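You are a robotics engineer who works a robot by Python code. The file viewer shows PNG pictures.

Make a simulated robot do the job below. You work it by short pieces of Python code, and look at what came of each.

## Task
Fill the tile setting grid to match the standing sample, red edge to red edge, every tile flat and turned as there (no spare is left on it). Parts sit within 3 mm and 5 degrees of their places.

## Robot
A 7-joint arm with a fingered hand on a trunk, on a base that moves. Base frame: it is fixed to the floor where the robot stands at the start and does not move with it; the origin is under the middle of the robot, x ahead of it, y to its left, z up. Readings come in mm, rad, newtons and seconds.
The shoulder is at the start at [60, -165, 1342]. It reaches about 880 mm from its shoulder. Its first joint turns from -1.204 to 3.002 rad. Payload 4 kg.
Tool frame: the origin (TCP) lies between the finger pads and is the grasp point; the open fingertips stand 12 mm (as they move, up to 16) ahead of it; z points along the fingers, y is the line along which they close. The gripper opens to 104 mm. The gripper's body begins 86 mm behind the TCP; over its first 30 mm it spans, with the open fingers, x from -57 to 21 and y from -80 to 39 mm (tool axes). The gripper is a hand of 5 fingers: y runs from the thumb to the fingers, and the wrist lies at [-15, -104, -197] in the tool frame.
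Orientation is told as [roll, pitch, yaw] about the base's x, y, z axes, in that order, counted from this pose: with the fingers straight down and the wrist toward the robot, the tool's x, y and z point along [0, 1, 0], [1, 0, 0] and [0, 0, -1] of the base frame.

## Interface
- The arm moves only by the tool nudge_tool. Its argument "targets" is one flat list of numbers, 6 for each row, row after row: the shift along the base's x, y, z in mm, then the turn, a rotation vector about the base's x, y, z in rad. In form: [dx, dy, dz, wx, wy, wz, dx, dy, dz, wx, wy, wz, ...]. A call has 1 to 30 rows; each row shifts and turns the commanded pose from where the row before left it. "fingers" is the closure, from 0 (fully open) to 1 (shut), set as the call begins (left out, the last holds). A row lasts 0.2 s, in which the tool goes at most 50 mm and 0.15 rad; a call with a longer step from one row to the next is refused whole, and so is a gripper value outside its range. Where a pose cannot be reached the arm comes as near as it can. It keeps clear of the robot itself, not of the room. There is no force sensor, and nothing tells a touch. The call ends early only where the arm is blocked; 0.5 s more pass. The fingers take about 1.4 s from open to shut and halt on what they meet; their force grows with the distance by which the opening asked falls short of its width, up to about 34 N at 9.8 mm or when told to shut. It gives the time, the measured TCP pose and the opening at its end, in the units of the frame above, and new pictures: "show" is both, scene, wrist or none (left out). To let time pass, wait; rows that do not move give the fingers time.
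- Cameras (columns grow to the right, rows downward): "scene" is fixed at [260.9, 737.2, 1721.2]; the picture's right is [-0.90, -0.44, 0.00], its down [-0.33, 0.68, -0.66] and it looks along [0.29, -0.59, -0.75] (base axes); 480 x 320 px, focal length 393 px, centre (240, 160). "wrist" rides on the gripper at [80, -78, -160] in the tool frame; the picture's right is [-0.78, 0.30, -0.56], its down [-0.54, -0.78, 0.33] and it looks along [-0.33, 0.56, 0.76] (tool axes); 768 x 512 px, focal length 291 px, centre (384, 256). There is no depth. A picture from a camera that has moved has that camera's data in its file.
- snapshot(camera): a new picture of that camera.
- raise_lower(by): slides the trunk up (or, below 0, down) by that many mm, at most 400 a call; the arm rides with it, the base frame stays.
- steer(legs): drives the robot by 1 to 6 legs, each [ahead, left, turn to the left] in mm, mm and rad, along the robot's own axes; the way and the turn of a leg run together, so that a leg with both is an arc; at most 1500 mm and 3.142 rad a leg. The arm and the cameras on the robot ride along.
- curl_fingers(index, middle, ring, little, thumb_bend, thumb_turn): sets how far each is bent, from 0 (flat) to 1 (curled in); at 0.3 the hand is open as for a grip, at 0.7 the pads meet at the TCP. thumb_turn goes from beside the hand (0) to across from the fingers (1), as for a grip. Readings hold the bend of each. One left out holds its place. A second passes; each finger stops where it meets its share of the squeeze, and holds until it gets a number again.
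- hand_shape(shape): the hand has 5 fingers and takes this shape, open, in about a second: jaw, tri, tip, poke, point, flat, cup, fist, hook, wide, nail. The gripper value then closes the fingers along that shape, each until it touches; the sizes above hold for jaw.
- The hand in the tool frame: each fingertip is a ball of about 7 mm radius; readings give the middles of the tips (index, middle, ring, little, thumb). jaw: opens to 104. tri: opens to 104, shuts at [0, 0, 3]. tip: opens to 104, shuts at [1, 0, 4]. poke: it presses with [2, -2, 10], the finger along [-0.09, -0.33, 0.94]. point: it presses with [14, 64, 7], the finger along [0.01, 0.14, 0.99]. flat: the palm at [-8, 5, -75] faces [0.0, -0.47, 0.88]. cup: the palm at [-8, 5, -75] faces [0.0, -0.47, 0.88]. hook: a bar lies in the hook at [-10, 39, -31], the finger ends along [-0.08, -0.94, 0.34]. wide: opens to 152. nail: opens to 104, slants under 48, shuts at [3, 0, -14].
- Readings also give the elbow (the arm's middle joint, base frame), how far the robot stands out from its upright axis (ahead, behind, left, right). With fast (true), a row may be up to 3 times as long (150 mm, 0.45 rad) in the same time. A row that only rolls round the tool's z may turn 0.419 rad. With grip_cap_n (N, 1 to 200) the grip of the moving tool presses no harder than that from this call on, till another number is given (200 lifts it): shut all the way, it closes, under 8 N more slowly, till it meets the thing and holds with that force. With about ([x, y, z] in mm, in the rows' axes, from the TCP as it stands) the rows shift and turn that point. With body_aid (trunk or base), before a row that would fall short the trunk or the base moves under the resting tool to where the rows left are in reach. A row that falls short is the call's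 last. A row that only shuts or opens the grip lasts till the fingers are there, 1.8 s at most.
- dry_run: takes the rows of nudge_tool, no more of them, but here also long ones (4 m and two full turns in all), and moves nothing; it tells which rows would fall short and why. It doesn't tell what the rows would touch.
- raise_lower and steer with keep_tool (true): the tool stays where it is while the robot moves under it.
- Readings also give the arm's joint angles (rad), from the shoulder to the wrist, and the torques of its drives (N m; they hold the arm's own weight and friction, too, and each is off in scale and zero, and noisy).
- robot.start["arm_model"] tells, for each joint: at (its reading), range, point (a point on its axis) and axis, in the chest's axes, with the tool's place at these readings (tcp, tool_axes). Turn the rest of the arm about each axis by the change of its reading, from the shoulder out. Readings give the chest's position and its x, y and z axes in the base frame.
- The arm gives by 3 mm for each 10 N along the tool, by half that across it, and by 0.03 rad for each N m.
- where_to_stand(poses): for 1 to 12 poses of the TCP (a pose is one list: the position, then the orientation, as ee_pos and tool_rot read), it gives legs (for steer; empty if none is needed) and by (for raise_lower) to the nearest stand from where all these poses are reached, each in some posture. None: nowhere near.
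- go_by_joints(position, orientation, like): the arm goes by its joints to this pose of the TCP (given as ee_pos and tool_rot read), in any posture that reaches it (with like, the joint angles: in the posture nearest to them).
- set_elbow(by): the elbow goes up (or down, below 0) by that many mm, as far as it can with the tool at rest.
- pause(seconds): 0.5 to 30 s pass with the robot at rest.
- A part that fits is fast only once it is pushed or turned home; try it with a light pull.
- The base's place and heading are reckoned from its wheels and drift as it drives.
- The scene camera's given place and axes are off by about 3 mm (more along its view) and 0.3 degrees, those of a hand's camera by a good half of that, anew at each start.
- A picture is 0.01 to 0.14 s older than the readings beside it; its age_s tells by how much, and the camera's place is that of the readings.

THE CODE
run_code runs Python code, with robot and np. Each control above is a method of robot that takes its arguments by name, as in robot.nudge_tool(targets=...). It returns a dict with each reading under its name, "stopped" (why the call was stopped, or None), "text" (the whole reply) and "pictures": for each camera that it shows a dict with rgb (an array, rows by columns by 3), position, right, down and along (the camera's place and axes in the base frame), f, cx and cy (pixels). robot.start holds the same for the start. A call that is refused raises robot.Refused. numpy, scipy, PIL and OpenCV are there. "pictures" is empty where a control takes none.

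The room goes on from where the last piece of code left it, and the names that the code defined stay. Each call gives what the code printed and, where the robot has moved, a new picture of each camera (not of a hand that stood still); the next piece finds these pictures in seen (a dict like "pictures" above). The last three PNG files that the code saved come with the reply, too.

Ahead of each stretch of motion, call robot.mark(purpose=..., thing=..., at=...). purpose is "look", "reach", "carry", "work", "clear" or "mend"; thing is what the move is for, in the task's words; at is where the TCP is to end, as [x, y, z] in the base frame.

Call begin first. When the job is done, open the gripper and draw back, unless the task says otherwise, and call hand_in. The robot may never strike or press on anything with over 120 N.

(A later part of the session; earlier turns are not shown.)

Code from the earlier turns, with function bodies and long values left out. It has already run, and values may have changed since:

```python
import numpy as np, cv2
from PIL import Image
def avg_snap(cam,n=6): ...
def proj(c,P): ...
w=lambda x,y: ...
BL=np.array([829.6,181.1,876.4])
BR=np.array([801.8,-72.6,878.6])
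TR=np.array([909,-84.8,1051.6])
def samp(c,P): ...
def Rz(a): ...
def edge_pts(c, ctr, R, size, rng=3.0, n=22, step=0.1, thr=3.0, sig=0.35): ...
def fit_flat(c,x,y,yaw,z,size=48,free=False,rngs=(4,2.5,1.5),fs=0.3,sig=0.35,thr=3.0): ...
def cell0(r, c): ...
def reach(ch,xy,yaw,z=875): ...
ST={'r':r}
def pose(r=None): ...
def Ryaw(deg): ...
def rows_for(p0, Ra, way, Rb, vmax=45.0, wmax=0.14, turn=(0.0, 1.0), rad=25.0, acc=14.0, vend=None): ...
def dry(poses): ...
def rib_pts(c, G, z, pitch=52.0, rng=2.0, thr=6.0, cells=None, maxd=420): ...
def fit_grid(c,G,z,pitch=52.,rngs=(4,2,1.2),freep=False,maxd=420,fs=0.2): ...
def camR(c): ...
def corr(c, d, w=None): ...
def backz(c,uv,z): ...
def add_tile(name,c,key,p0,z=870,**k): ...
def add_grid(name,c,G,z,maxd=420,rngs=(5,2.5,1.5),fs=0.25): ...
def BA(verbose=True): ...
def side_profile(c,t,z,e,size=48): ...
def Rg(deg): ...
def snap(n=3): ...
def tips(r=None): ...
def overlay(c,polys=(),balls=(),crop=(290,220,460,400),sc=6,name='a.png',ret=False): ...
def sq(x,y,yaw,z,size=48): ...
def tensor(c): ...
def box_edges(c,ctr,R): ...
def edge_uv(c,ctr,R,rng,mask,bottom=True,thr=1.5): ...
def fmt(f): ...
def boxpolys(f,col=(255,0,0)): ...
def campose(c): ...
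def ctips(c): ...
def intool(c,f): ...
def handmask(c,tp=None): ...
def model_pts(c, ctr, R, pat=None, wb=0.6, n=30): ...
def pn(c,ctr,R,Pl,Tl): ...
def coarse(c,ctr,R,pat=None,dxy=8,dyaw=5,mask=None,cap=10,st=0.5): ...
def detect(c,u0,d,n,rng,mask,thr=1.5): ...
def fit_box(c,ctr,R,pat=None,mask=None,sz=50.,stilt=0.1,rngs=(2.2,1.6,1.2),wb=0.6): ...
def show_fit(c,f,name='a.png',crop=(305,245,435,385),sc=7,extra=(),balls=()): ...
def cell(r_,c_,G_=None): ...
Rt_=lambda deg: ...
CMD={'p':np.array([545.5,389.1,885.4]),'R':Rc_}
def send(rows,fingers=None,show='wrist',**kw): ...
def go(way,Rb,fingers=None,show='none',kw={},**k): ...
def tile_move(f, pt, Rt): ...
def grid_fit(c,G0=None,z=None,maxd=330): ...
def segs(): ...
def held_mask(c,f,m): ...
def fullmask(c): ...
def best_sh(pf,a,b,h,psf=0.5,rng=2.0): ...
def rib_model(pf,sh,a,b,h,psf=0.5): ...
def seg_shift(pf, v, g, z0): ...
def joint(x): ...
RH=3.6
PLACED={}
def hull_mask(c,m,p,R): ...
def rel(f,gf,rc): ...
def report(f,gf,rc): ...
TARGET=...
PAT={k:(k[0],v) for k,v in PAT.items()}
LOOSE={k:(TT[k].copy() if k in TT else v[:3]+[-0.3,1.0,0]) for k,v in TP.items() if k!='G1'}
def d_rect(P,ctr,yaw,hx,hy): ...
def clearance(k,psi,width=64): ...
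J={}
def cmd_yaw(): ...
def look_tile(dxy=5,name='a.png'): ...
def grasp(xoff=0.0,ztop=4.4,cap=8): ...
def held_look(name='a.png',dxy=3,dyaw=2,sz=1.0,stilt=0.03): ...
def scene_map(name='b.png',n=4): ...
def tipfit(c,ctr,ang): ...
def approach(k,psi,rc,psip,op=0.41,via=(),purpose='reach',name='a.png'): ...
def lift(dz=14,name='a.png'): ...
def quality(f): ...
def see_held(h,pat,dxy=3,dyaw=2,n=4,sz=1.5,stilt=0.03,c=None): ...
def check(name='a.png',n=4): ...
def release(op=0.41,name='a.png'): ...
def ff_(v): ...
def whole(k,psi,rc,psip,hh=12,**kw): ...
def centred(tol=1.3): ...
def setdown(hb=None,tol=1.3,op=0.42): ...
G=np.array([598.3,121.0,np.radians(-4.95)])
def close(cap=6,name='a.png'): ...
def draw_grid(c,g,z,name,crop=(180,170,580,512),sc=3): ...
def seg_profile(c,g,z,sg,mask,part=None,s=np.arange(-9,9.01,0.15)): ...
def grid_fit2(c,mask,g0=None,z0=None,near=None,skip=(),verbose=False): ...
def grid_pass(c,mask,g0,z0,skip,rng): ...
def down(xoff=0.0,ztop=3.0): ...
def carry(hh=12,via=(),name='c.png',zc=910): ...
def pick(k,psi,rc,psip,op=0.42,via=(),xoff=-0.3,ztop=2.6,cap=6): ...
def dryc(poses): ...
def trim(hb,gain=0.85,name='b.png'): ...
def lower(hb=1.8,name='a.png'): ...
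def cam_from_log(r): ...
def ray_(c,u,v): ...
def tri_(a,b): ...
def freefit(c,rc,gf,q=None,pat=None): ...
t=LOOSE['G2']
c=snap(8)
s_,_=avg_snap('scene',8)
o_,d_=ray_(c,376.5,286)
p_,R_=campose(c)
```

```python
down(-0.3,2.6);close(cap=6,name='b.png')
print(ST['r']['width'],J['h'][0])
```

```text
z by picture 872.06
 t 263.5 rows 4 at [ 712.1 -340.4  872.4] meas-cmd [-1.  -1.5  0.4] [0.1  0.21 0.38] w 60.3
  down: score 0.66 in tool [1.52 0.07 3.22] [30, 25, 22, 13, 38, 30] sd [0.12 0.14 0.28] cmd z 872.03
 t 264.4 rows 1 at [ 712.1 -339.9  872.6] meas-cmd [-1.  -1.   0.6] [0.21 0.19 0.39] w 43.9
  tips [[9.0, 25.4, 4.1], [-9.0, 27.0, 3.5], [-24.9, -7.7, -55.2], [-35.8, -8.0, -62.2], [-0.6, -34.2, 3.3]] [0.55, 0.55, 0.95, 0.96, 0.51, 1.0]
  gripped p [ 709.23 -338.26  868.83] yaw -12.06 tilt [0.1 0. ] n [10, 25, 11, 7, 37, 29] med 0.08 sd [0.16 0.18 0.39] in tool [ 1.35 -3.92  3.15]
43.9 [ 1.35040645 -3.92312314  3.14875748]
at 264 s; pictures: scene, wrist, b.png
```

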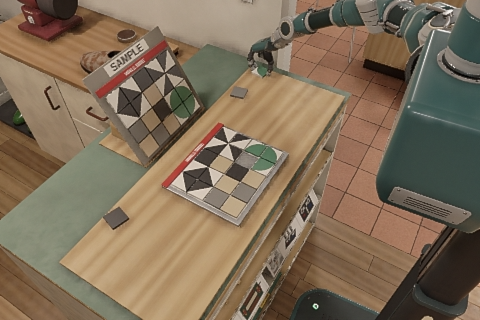

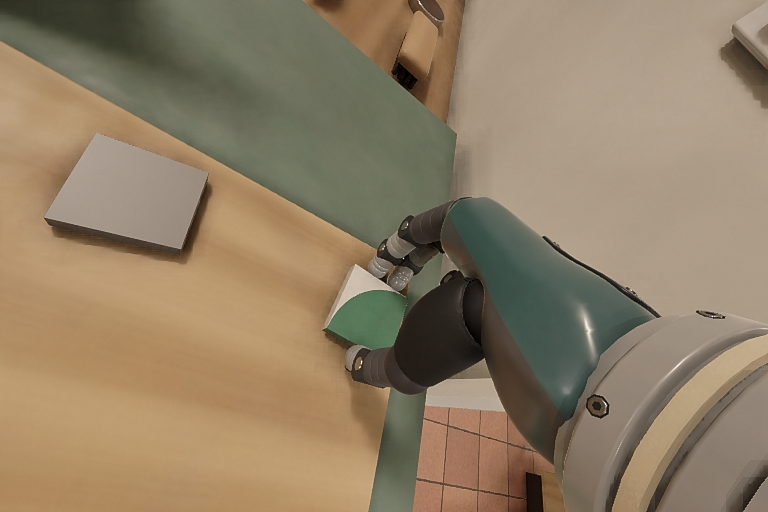

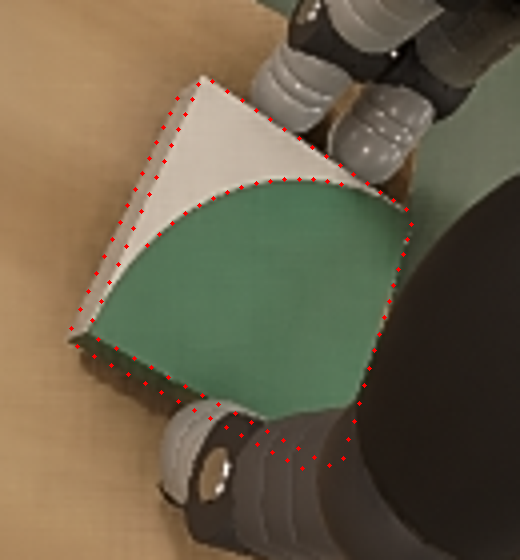

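```python
carry(hh=15,name='c.png')
```

```text
t 269.7 rows 21 at [570.8  66.7 898.4] meas-cmd [-2.4 -2.1 -1.3] [ 0.21 -0.02  0.27] w 42.1
  grid [599.02 121.41] -4.94 z 876.42 n (0, 9, 52, 62) sd [0.1  0.09 0.14] | tile off [-0.84 -1.99] above floor 13.70 yaw 0.42 tilt [-0.8 -1.6] n [9, 25, 10, 9, 39, 30] med 0.09 sd [0.26 0.24 0.59]
  in tool [ 1.59 -4.59  3.37] change [ 0.24 -0.67  0.22]
at 270 s; pictures: scene, wrist, c.png
```

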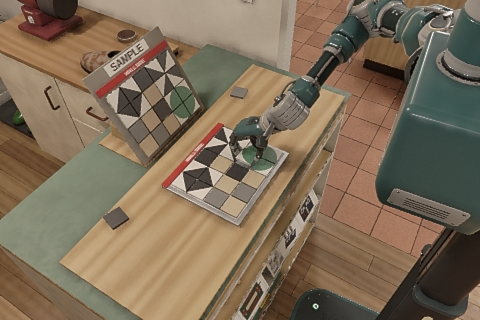

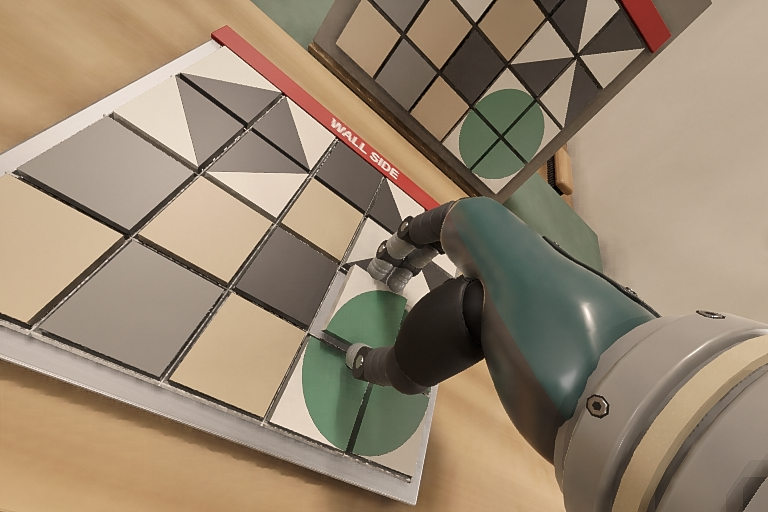

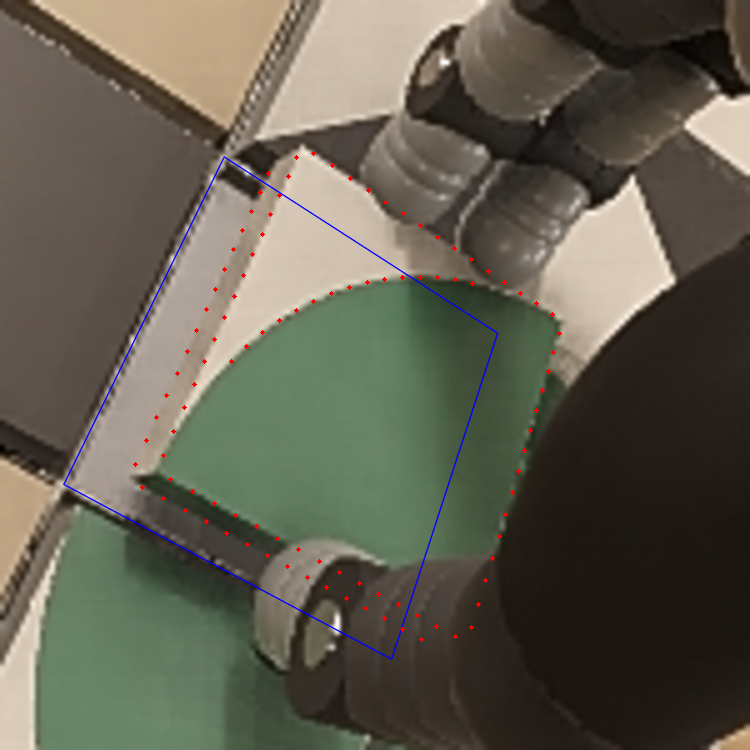

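```python
lower(8.4,name='b.png');print(centred(0.9))
```

```text
delta [ 1.02  1.92 -5.3 ] [-0.23  0.12 -0.43]
 t 270.6 rows 3 at [573.6  69.4 893.8] meas-cmd [-0.6 -1.3 -0.6] [-0.06  0.19  0.07] w 42.1
  grid [598.14 120.96] -5.00 z 876.01 n (0, 9, 55, 64) sd [0.1  0.09 0.14] | tile off [0.32 0.57] above floor 9.44 yaw -0.00 tilt [-0.6 -0.9] n [10, 27, 10, 12, 40, 30] med 0.09 sd [0.19 0.19 0.43]
  in tool [ 1.58 -4.57  3.35] change [-0.01  0.02 -0.02]
True
at 271 s; pictures: scene, wrist, b.png
```

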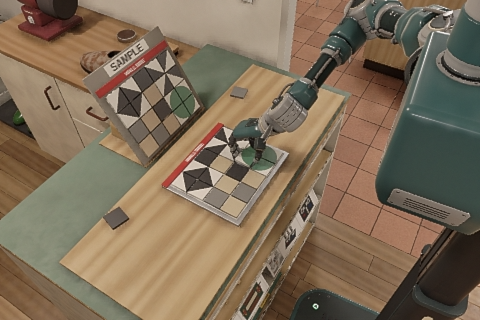

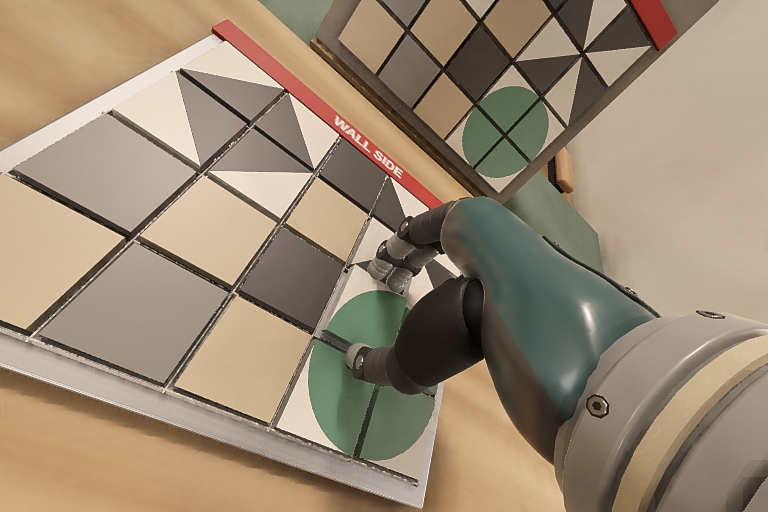

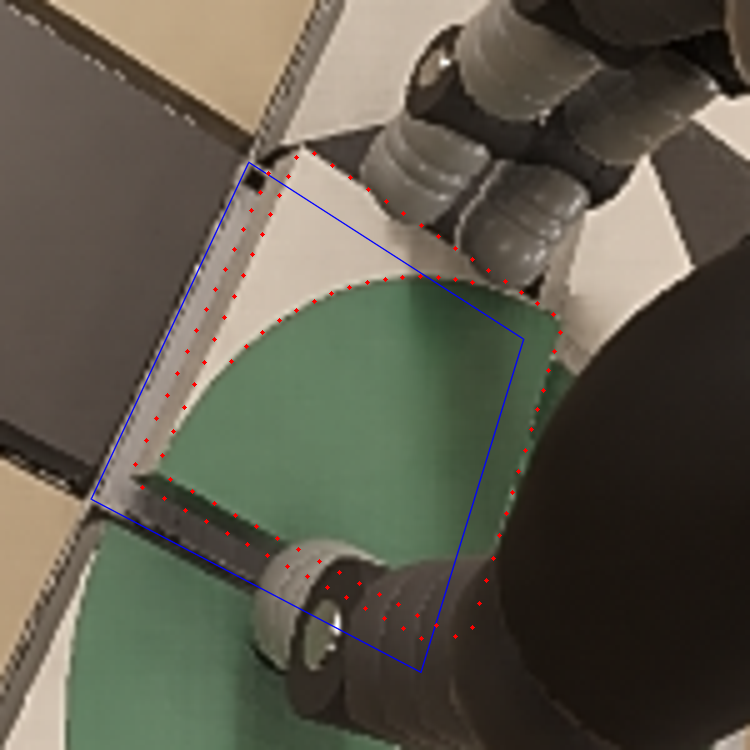

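```python
release(0.39,'c.png')
```

```text
t 272.1 rows 1 at [573.9  69.3 894.1] meas-cmd [-0.3 -1.4 -0.3] [-0.18  0.08  0.18] w 64.3
  tips [[9.7, 38.3, 4.5], [-9.1, 38.9, 4.4], [-0.7, -40.3, 3.2]]
  seated fit: off [-0.11  0.11] yaw -0.20 med 0.07 [30, 29, 16, 18, 0, 30] [0.03, 0.02, 0.01, 0.02, None, -0.03] grid n (0, 9, 55, 64)
at 272 s; pictures: scene, wrist, c.png
```

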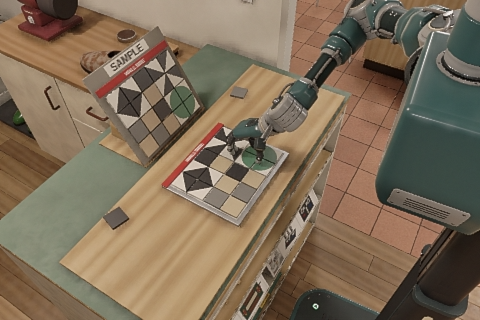

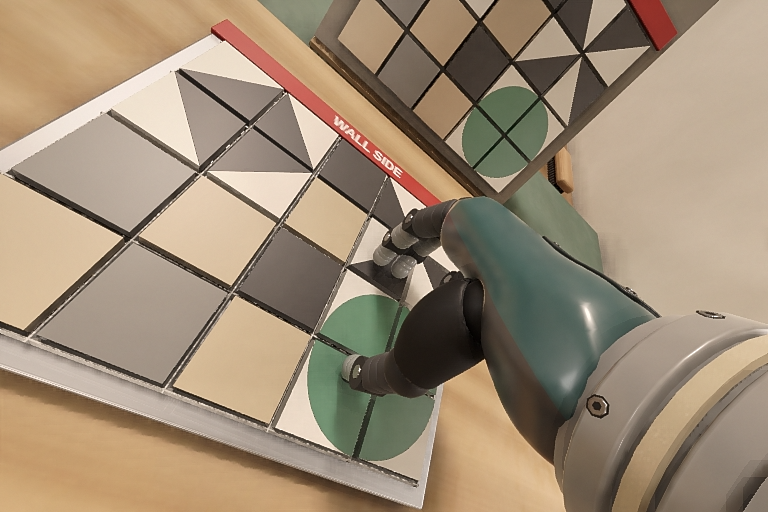

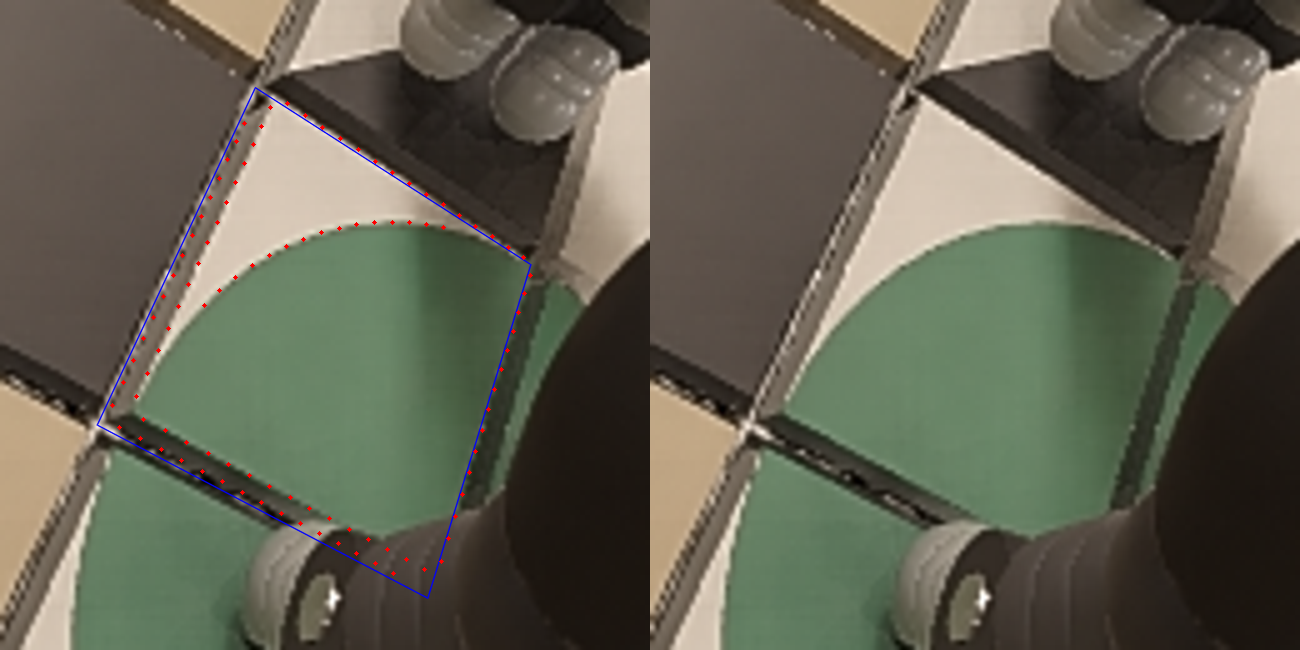

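```python
c=J['cc'];p_,R_=campose(c)
cs=[np.r_[cell(r_,c_)+Rz(G[2])[:2,:2]@np.array(o),881.5] for (r_,c_),o in (((0,0),(26,26)),((0,4),(26,-26)),((3,4),(-26,-26)),((3,0),(-26,26)))]
sm=[BL,BR,TR,BL+TR-BR]
for cand in ([520,-40,980],[540,-50,960],[510,-30,1000],[500,-50,970],[530,-20,990]):
    dlt=np.array(cand)-p_
    print(cand,[proj(c,x-dlt).round(0).tolist() for x in cs],[proj(c,x-dlt).round(0).tolist() for x in sm])
print(dryc([([574,70,920],-5),([510,-40,980],-5)]))
```

```text
[520, -40, 980] [[117.0, 6.0], [352.0, 186.0], [259.0, 353.0], [-222.0, 129.0]] [[245.0, 15.0], [404.0, 156.0], [514.0, 24.0], [346.0, -189.0]]
[540, -50, 960] [[82.0, -19.0], [348.0, 184.0], [239.0, 374.0], [-381.0, 109.0]] [[231.0, -2.0], [404.0, 152.0], [524.0, 8.0], [341.0, -236.0]]
[510, -30, 1000] [[139.0, 31.0], [353.0, 193.0], [270.0, 347.0], [-136.0, 153.0]] [[253.0, 34.0], [402.0, 163.0], [505.0, 41.0], [349.0, -151.0]]
[500, -50, 970] [[119.0, -22.0], [354.0, 165.0], [261.0, 323.0], [-221.0, 79.0]] [[246.0, -5.0], [405.0, 139.0], [516.0, 4.0], [349.0, -216.0]]
[530, -20, 990] [[136.0, 38.0], [360.0, 205.0], [274.0, 374.0], [-168.0, 177.0]] [[255.0, 39.0], [409.0, 172.0], [516.0, 47.0], [356.0, -153.0]]
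every row is in reach
at 272 s; pictures: scene, wrist
```

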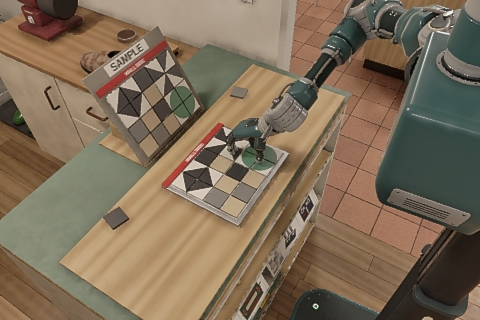

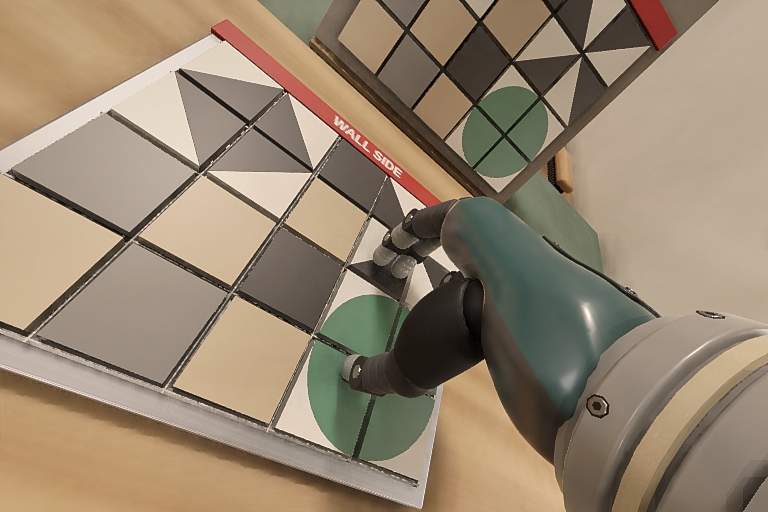

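```python
cand=np.array([485.,30,1020]);dlt=cand-p_
print([proj(c,x-dlt).round(0).tolist() for x in cs],[proj(c,x-dlt).round(0).tolist() for x in sm])
d_=dryc([([574,70,930],-5),(cand,-5)]);print(d_);assert 'every row is in reach' in d_
robot.mark(purpose="clear",thing="tile setting grid",at=[float(x) for x in cand])
go([np.r_[CMD['p'][:2],CMD['p'][2]+40],cand],Ryaw(-5),fingers=0.0,vmax=40,acc=11)
cF=snap(8);gF=grid_fit2(cF,fullmask(cF));print(gF['g'][:2],np.degrees(gF['g'][2]),gF['n'],gF['sd'])
overlay(cF,crop=(0,0,560,470),sc=2,name='a.png')
sF=scene_map('b.png',n=8)
```

```text
[[213.0, 78.0], [386.0, 211.0], [329.0, 346.0], [41.0, 196.0]] [[298.0, 70.0], [425.0, 181.0], [519.0, 76.0], [388.0, -80.0]]
would fall short: row 2 (row 2: joint 4 at its end (1 is at the shoulder); short by 18.0 mm and 0.0 rad; the last pose is in reach with the trunk moved by 50.0 mm; with body_aid the robot looks for a place from which the rows are in reach)

Traceback (most recent call last):
  File "code119", line 3, in <module>
    d_=dryc([([574,70,930],-5),(cand,-5)]);print(d_);assert 'every row is in reach' in d_
                                                            ^^^^^^^^^^^^^^^^^^^^^^^^^^^^^
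AssertionError
at 272 s; pictures: scene, wrist
```

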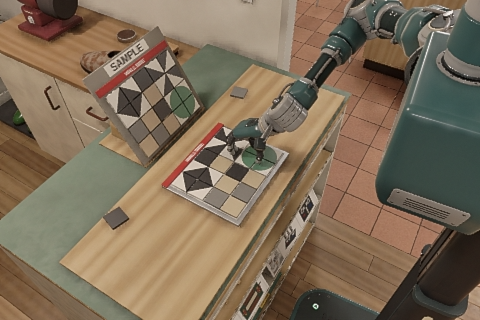

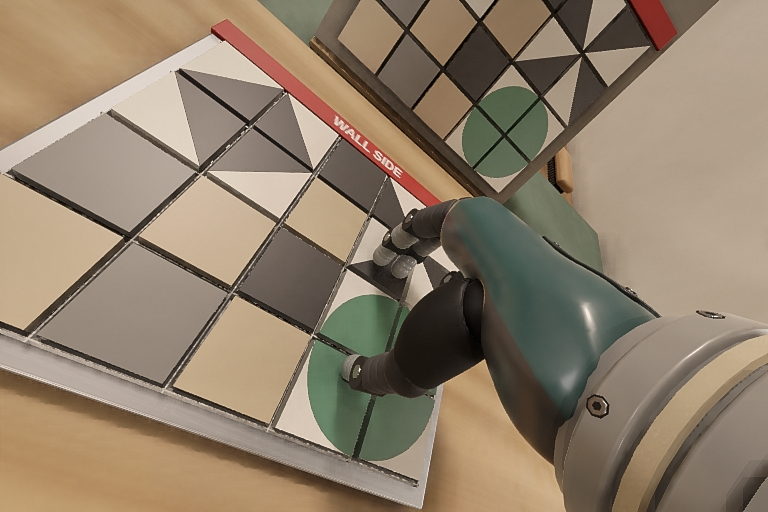

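```python
ok=None
for cand in ([505.,45,1000],[515.,45,1000],[525.,50,1000],[535.,55,1000]):
    cand=np.array(cand);d_=dryc([([574,70,930],-5),(cand,-5),(cand+[-8,0,8],-5)])
    print(cand,[proj(c,x-(cand-p_)).round(0).tolist() for x in cs],d_[:60])
    if 'every row is in reach' in d_: ok=cand;break
assert ok is not None
robot.mark(purpose="clear",thing="tile setting grid",at=[float(x) for x in ok])
go([np.r_[CMD['p'][:2],CMD['p'][2]+40],ok],Ryaw(-5),fingers=0.0,vmax=40,acc=13)
cF=snap(8);gF=grid_fit2(cF,fullmask(cF));print(gF['g'][:2],np.degrees(gF['g'][2]),gF['n'],gF['sd'])
overlay(cF,crop=(0,0,560,470),sc=2,name='a.png')
sF=scene_map('b.png',n=8)
```

```text
[ 505.   45. 1000.] [[219.0, 82.0], [400.0, 220.0], [344.0, 369.0], [34.0, 215.0]] every row is in reach

 t 274.0 rows 7 at [503.2  44.1 999.6] meas-cmd [-1.8 -0.9 -0.4] [-0.05  0.06  0.19] w 99.4
[598.33541949 120.9244062 ] -4.939621686667485 (0, 5, 25, 31) [0.15611303 0.14916884 0.46344582]
at 274 s; pictures: scene, wrist, a.png, b.png
```

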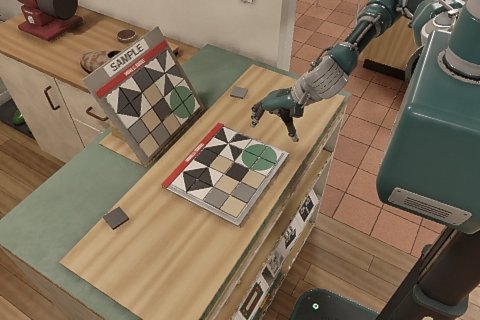

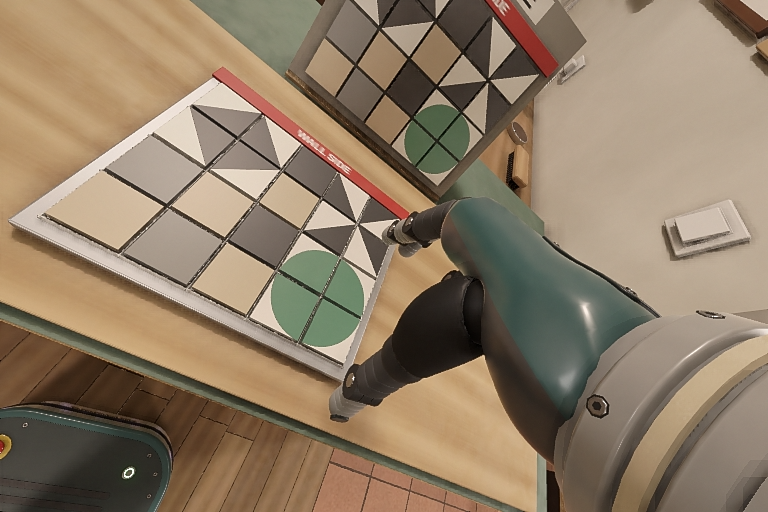

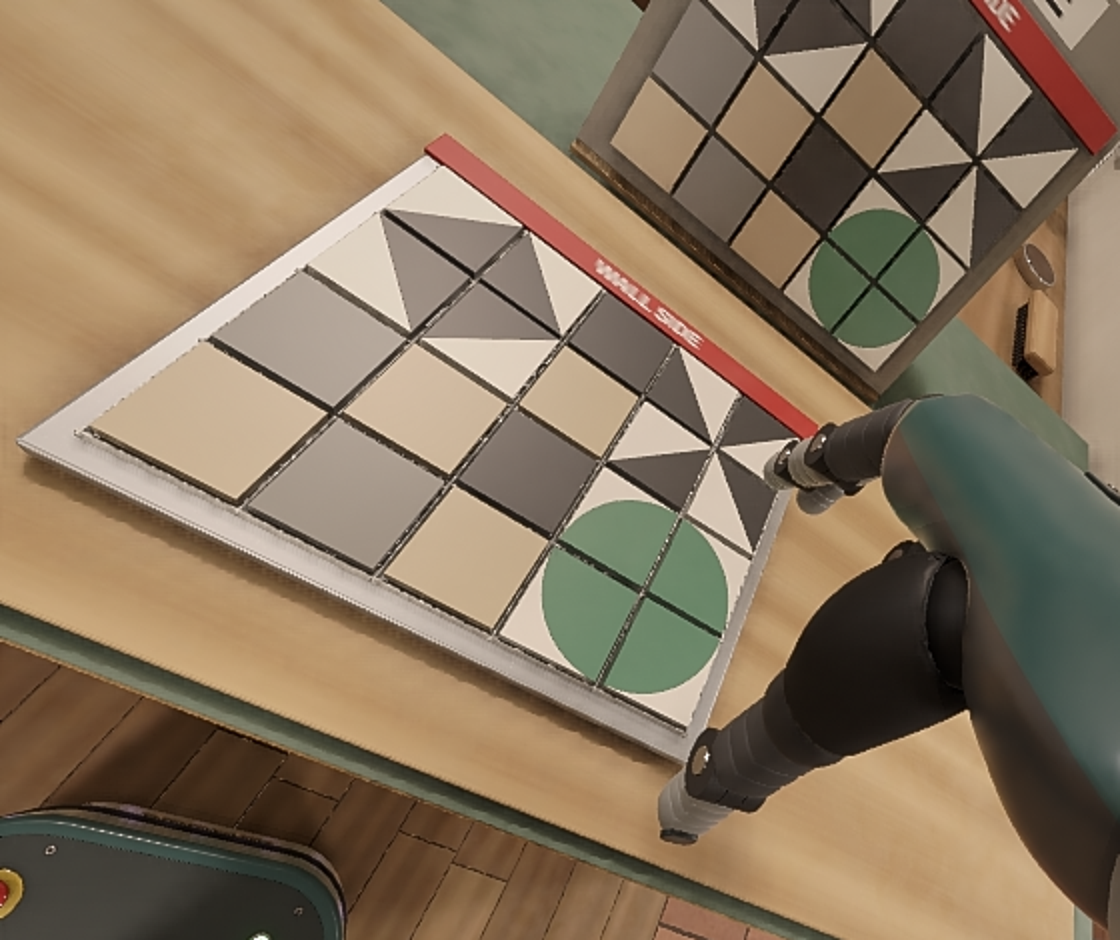

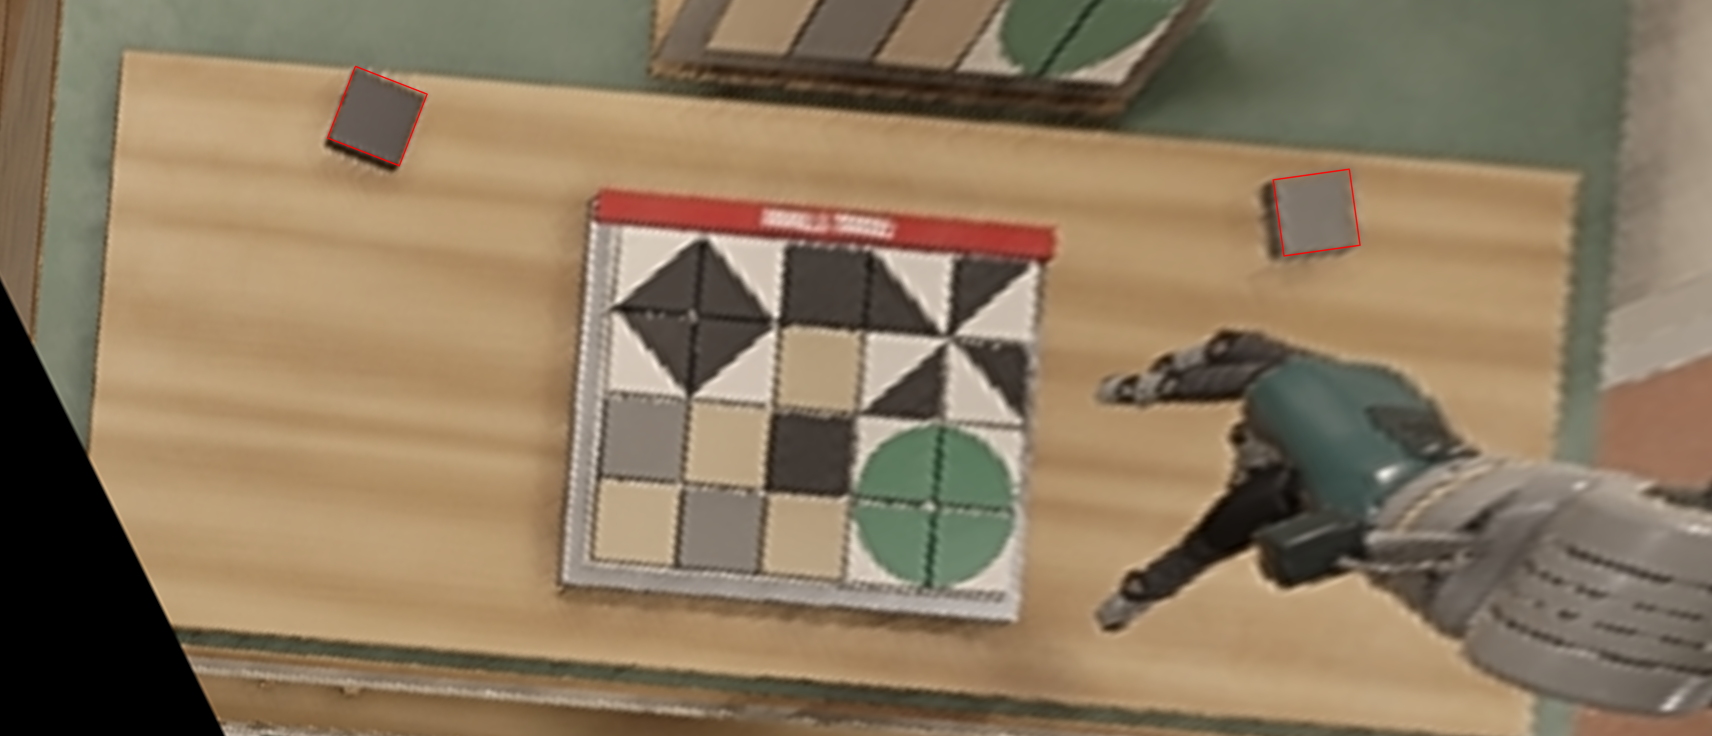

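```python
def rect(c,O,ex,ey,W,H,ppm=3.0,mg=22):
    xs=np.arange(-mg,W+mg,1/ppm);ys=np.arange(-mg,H+mg,1/ppm)
    Pp=O[None,None]+xs[None,:,None]*ex+ys[:,None,None]*ey
    d=Pp-np.array(c['position']);z=d@np.array(c['along'])
    u=c['cx']+c['f']*(d@np.array(c['right']))/z;v=c['cy']+c['f']*(d@np.array(c['down']))/z
    t_=proj(c,Pp[0,0]);off=t_-np.array([u[0,0],v[0,0]])
    return cv2.remap(np.uint8(np.clip(c['rgb'],0,255)),np.float32(u+off[0]),np.float32(v+off[1]),cv2.INTER_CUBIC)
g=gF['g'];Rg2=Rz(g[2]);zt=gF['zf'](g[:2])-RH+8
O=np.r_[g[:2],zt]+Rg2@np.array([104,130,0]);ex=Rg2@np.array([0,-1,0.]);ey=Rg2@np.array([-1,0,0.])
TL=BL+TR-BR;sx=(BR-BL)/np.linalg.norm(BR-BL);sy=(BR-TR)/np.linalg.norm(BR-TR);Os=TL-2*sx-2*sy
gw=rect(cF,O,ex,ey,260,208)
Image.fromarray(np.vstack([np.hstack([rect(cF,Os,sx,sy,260,208),gw]),np.hstack([rect(sF,Os,sx,sy,260,208),rect(sF,O,ex,ey,260,208)])])).save('a.png')
big=rect(cF,O,ex,ey,260,208,ppm=5).copy()
for r_ in range(4):
    for c_ in range(5):
        x0_,y0_=(22+2+52*c_)*5,(22+2+52*r_)*5;cv2.rectangle(big,(x0_,y0_),(x0_+240,y0_+240),(255,0,0),1)
Image.fromarray(big).save('b.png')
m=handmask(cF,ctips(cF))
for rc_ in sorted(PLACED):
    q_,pat_=PLACED[rc_]['q'],PLACED[rc_]['pat'];xy=cell(*rc_,g)
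    ff=fit_box(cF,np.r_[xy,gF['zf'](xy)-RH+8],Rz(g[2]+q_*np.pi/2),pat_,m,sz=0.01,stilt=1e-4,wb=0,rngs=(1.5,1.2,1.2));d,h,dy=rel(ff,gF,rc_)
    print(rc_,PLACED[rc_]['name'],d.round(1),'yaw %.1f med %.2f'%(dy,ff['med']),ff['n'])
```

```text
(0, 0) H4 [0.7 0.3] yaw -0.1 med 0.19 [24, 30, 30, 30, 0, 30]
(0, 1) H8 [0.1 0.1] yaw -0.3 med 0.13 [10, 30, 30, 30, 0, 30]
(0, 2) D2 [0.  0.6] yaw 0.5 med 0.11 [13, 30, 15, 30, 0, 0]
(0, 3) H5 [0.5 0.5] yaw 0.1 med 0.14 [30, 19, 29, 26, 0, 30]
(0, 4) H3 [0.1 0.6] yaw 0.2 med 0.17 [20, 20, 20, 0, 0, 23]
(1, 0) H6 [0.6 0.5] yaw -0.1 med 0.17 [29, 27, 30, 30, 0, 30]
(1, 1) H1 [ 0.7 -0.3] yaw -0.2 med 0.15 [30, 26, 30, 29, 0, 30]
(1, 2) B2 [-0.2 -0. ] yaw 0.0 med 0.15 [30, 30, 30, 30, 0, 0]
(1, 3) H2 [ 0.6 -0.3] yaw -0.3 med 0.23 [30, 29, 29, 27, 0, 30]
(1, 4) H7 [ 0.4 -0.1] yaw 0.8 med 0.15 [15, 30, 30, 30, 0, 30]
(2, 0) Y1 [-0.1  0.1] yaw -0.4 med 0.22 [30, 24, 30, 30, 0, 0]
(2, 1) B4 [0.2 0. ] yaw -0.4 med 0.11 [30, 28, 30, 30, 0, 0]
(2, 2) D3 [ 0.1 -0.4] yaw 0.2 med 0.22 [29, 30, 30, 5, 0, 0]
(2, 3) G2 [0.1 0.1] yaw -0.2 med 0.16 [29, 30, 30, 9, 0, 30]
(2, 4) G4 [-0.1 -0.1] yaw -0.2 med 0.16 [19, 30, 30, 30, 0, 30]
(3, 0) B1 [0.2 0.2] yaw -0.0 med 0.20 [29, 19, 30, 30, 0, 0]
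(3, 1) Y3 [ 0.  -0.3] yaw -0.5 med 0.08 [29, 24, 30, 29, 0, 0]
(3, 2) B3 [ 0.3 -0.2] yaw -0.4 med 0.10 [30, 30, 30, 30, 0, 0]
(3, 3) G1 [-0.5  0.3] yaw -0.1 med 0.12 [27, 22, 30, 29, 0, 30]
(3, 4) G3 [ 0.1 -0.3] yaw 0.4 med 0.17 [29, 30, 30, 23, 0, 30]
at 274 s; pictures: a.png, b.png
```

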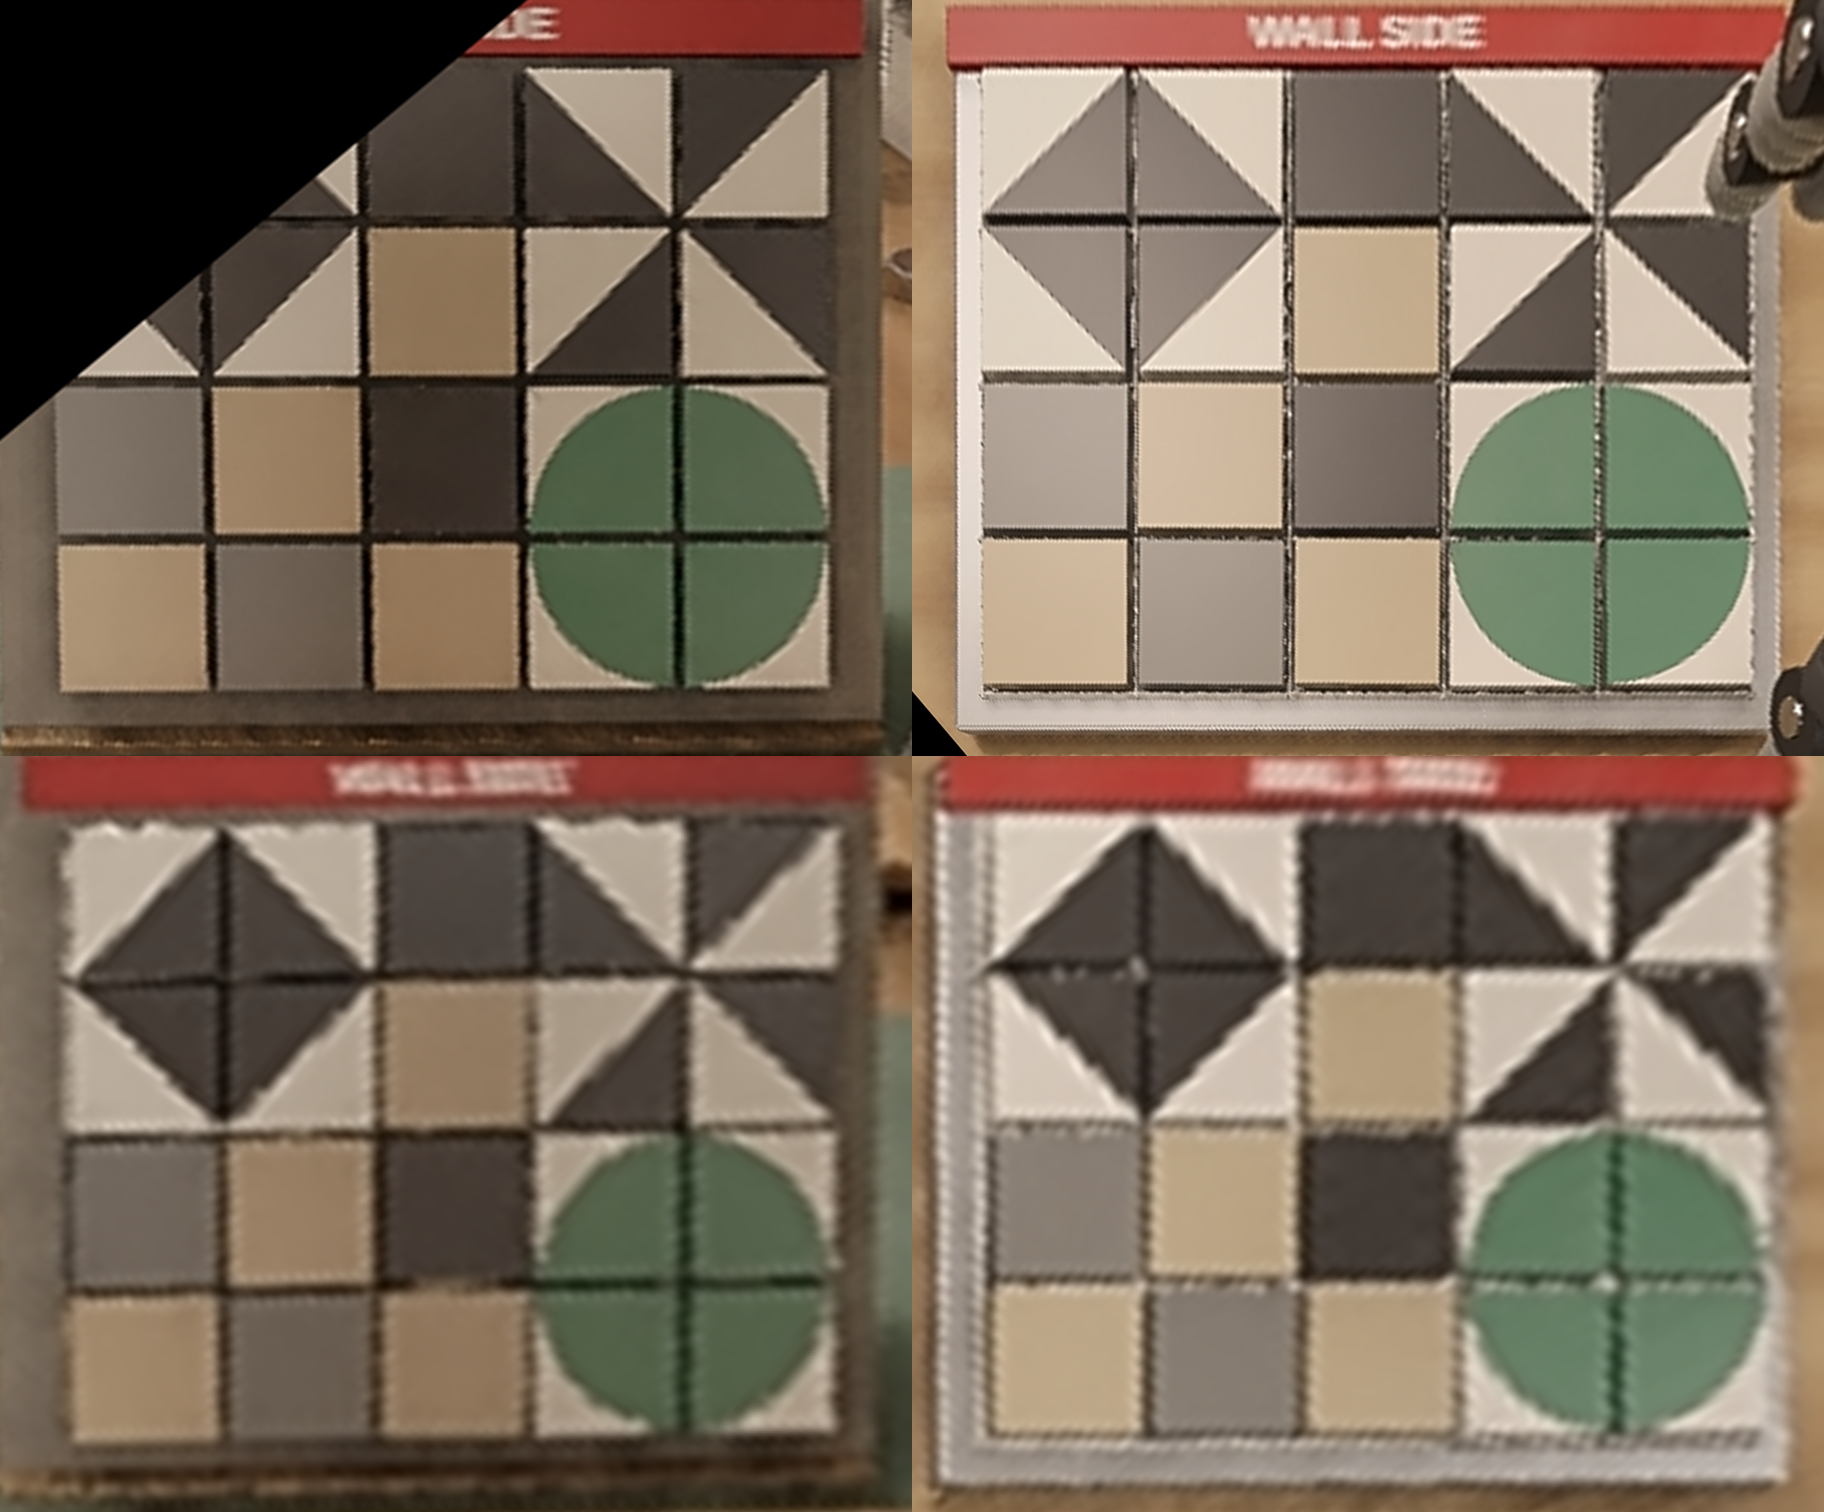

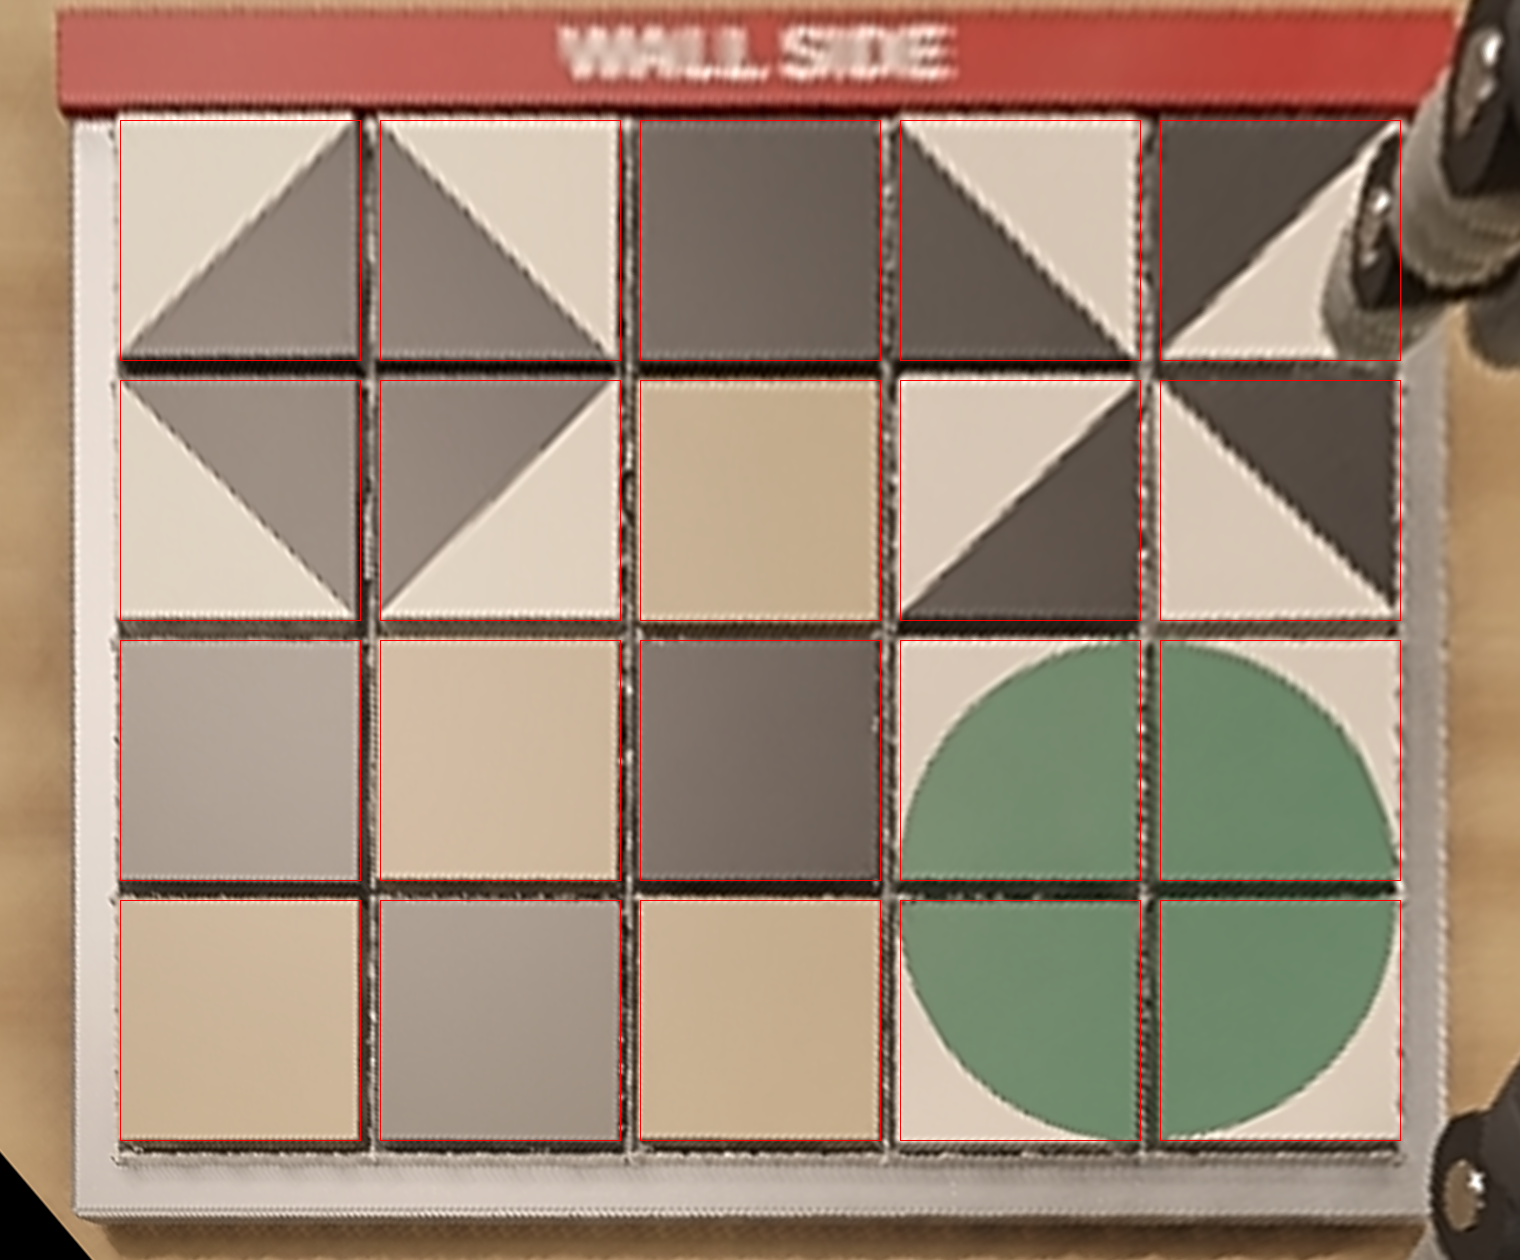

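Request:
hand_in()

```text
Handed in.
```

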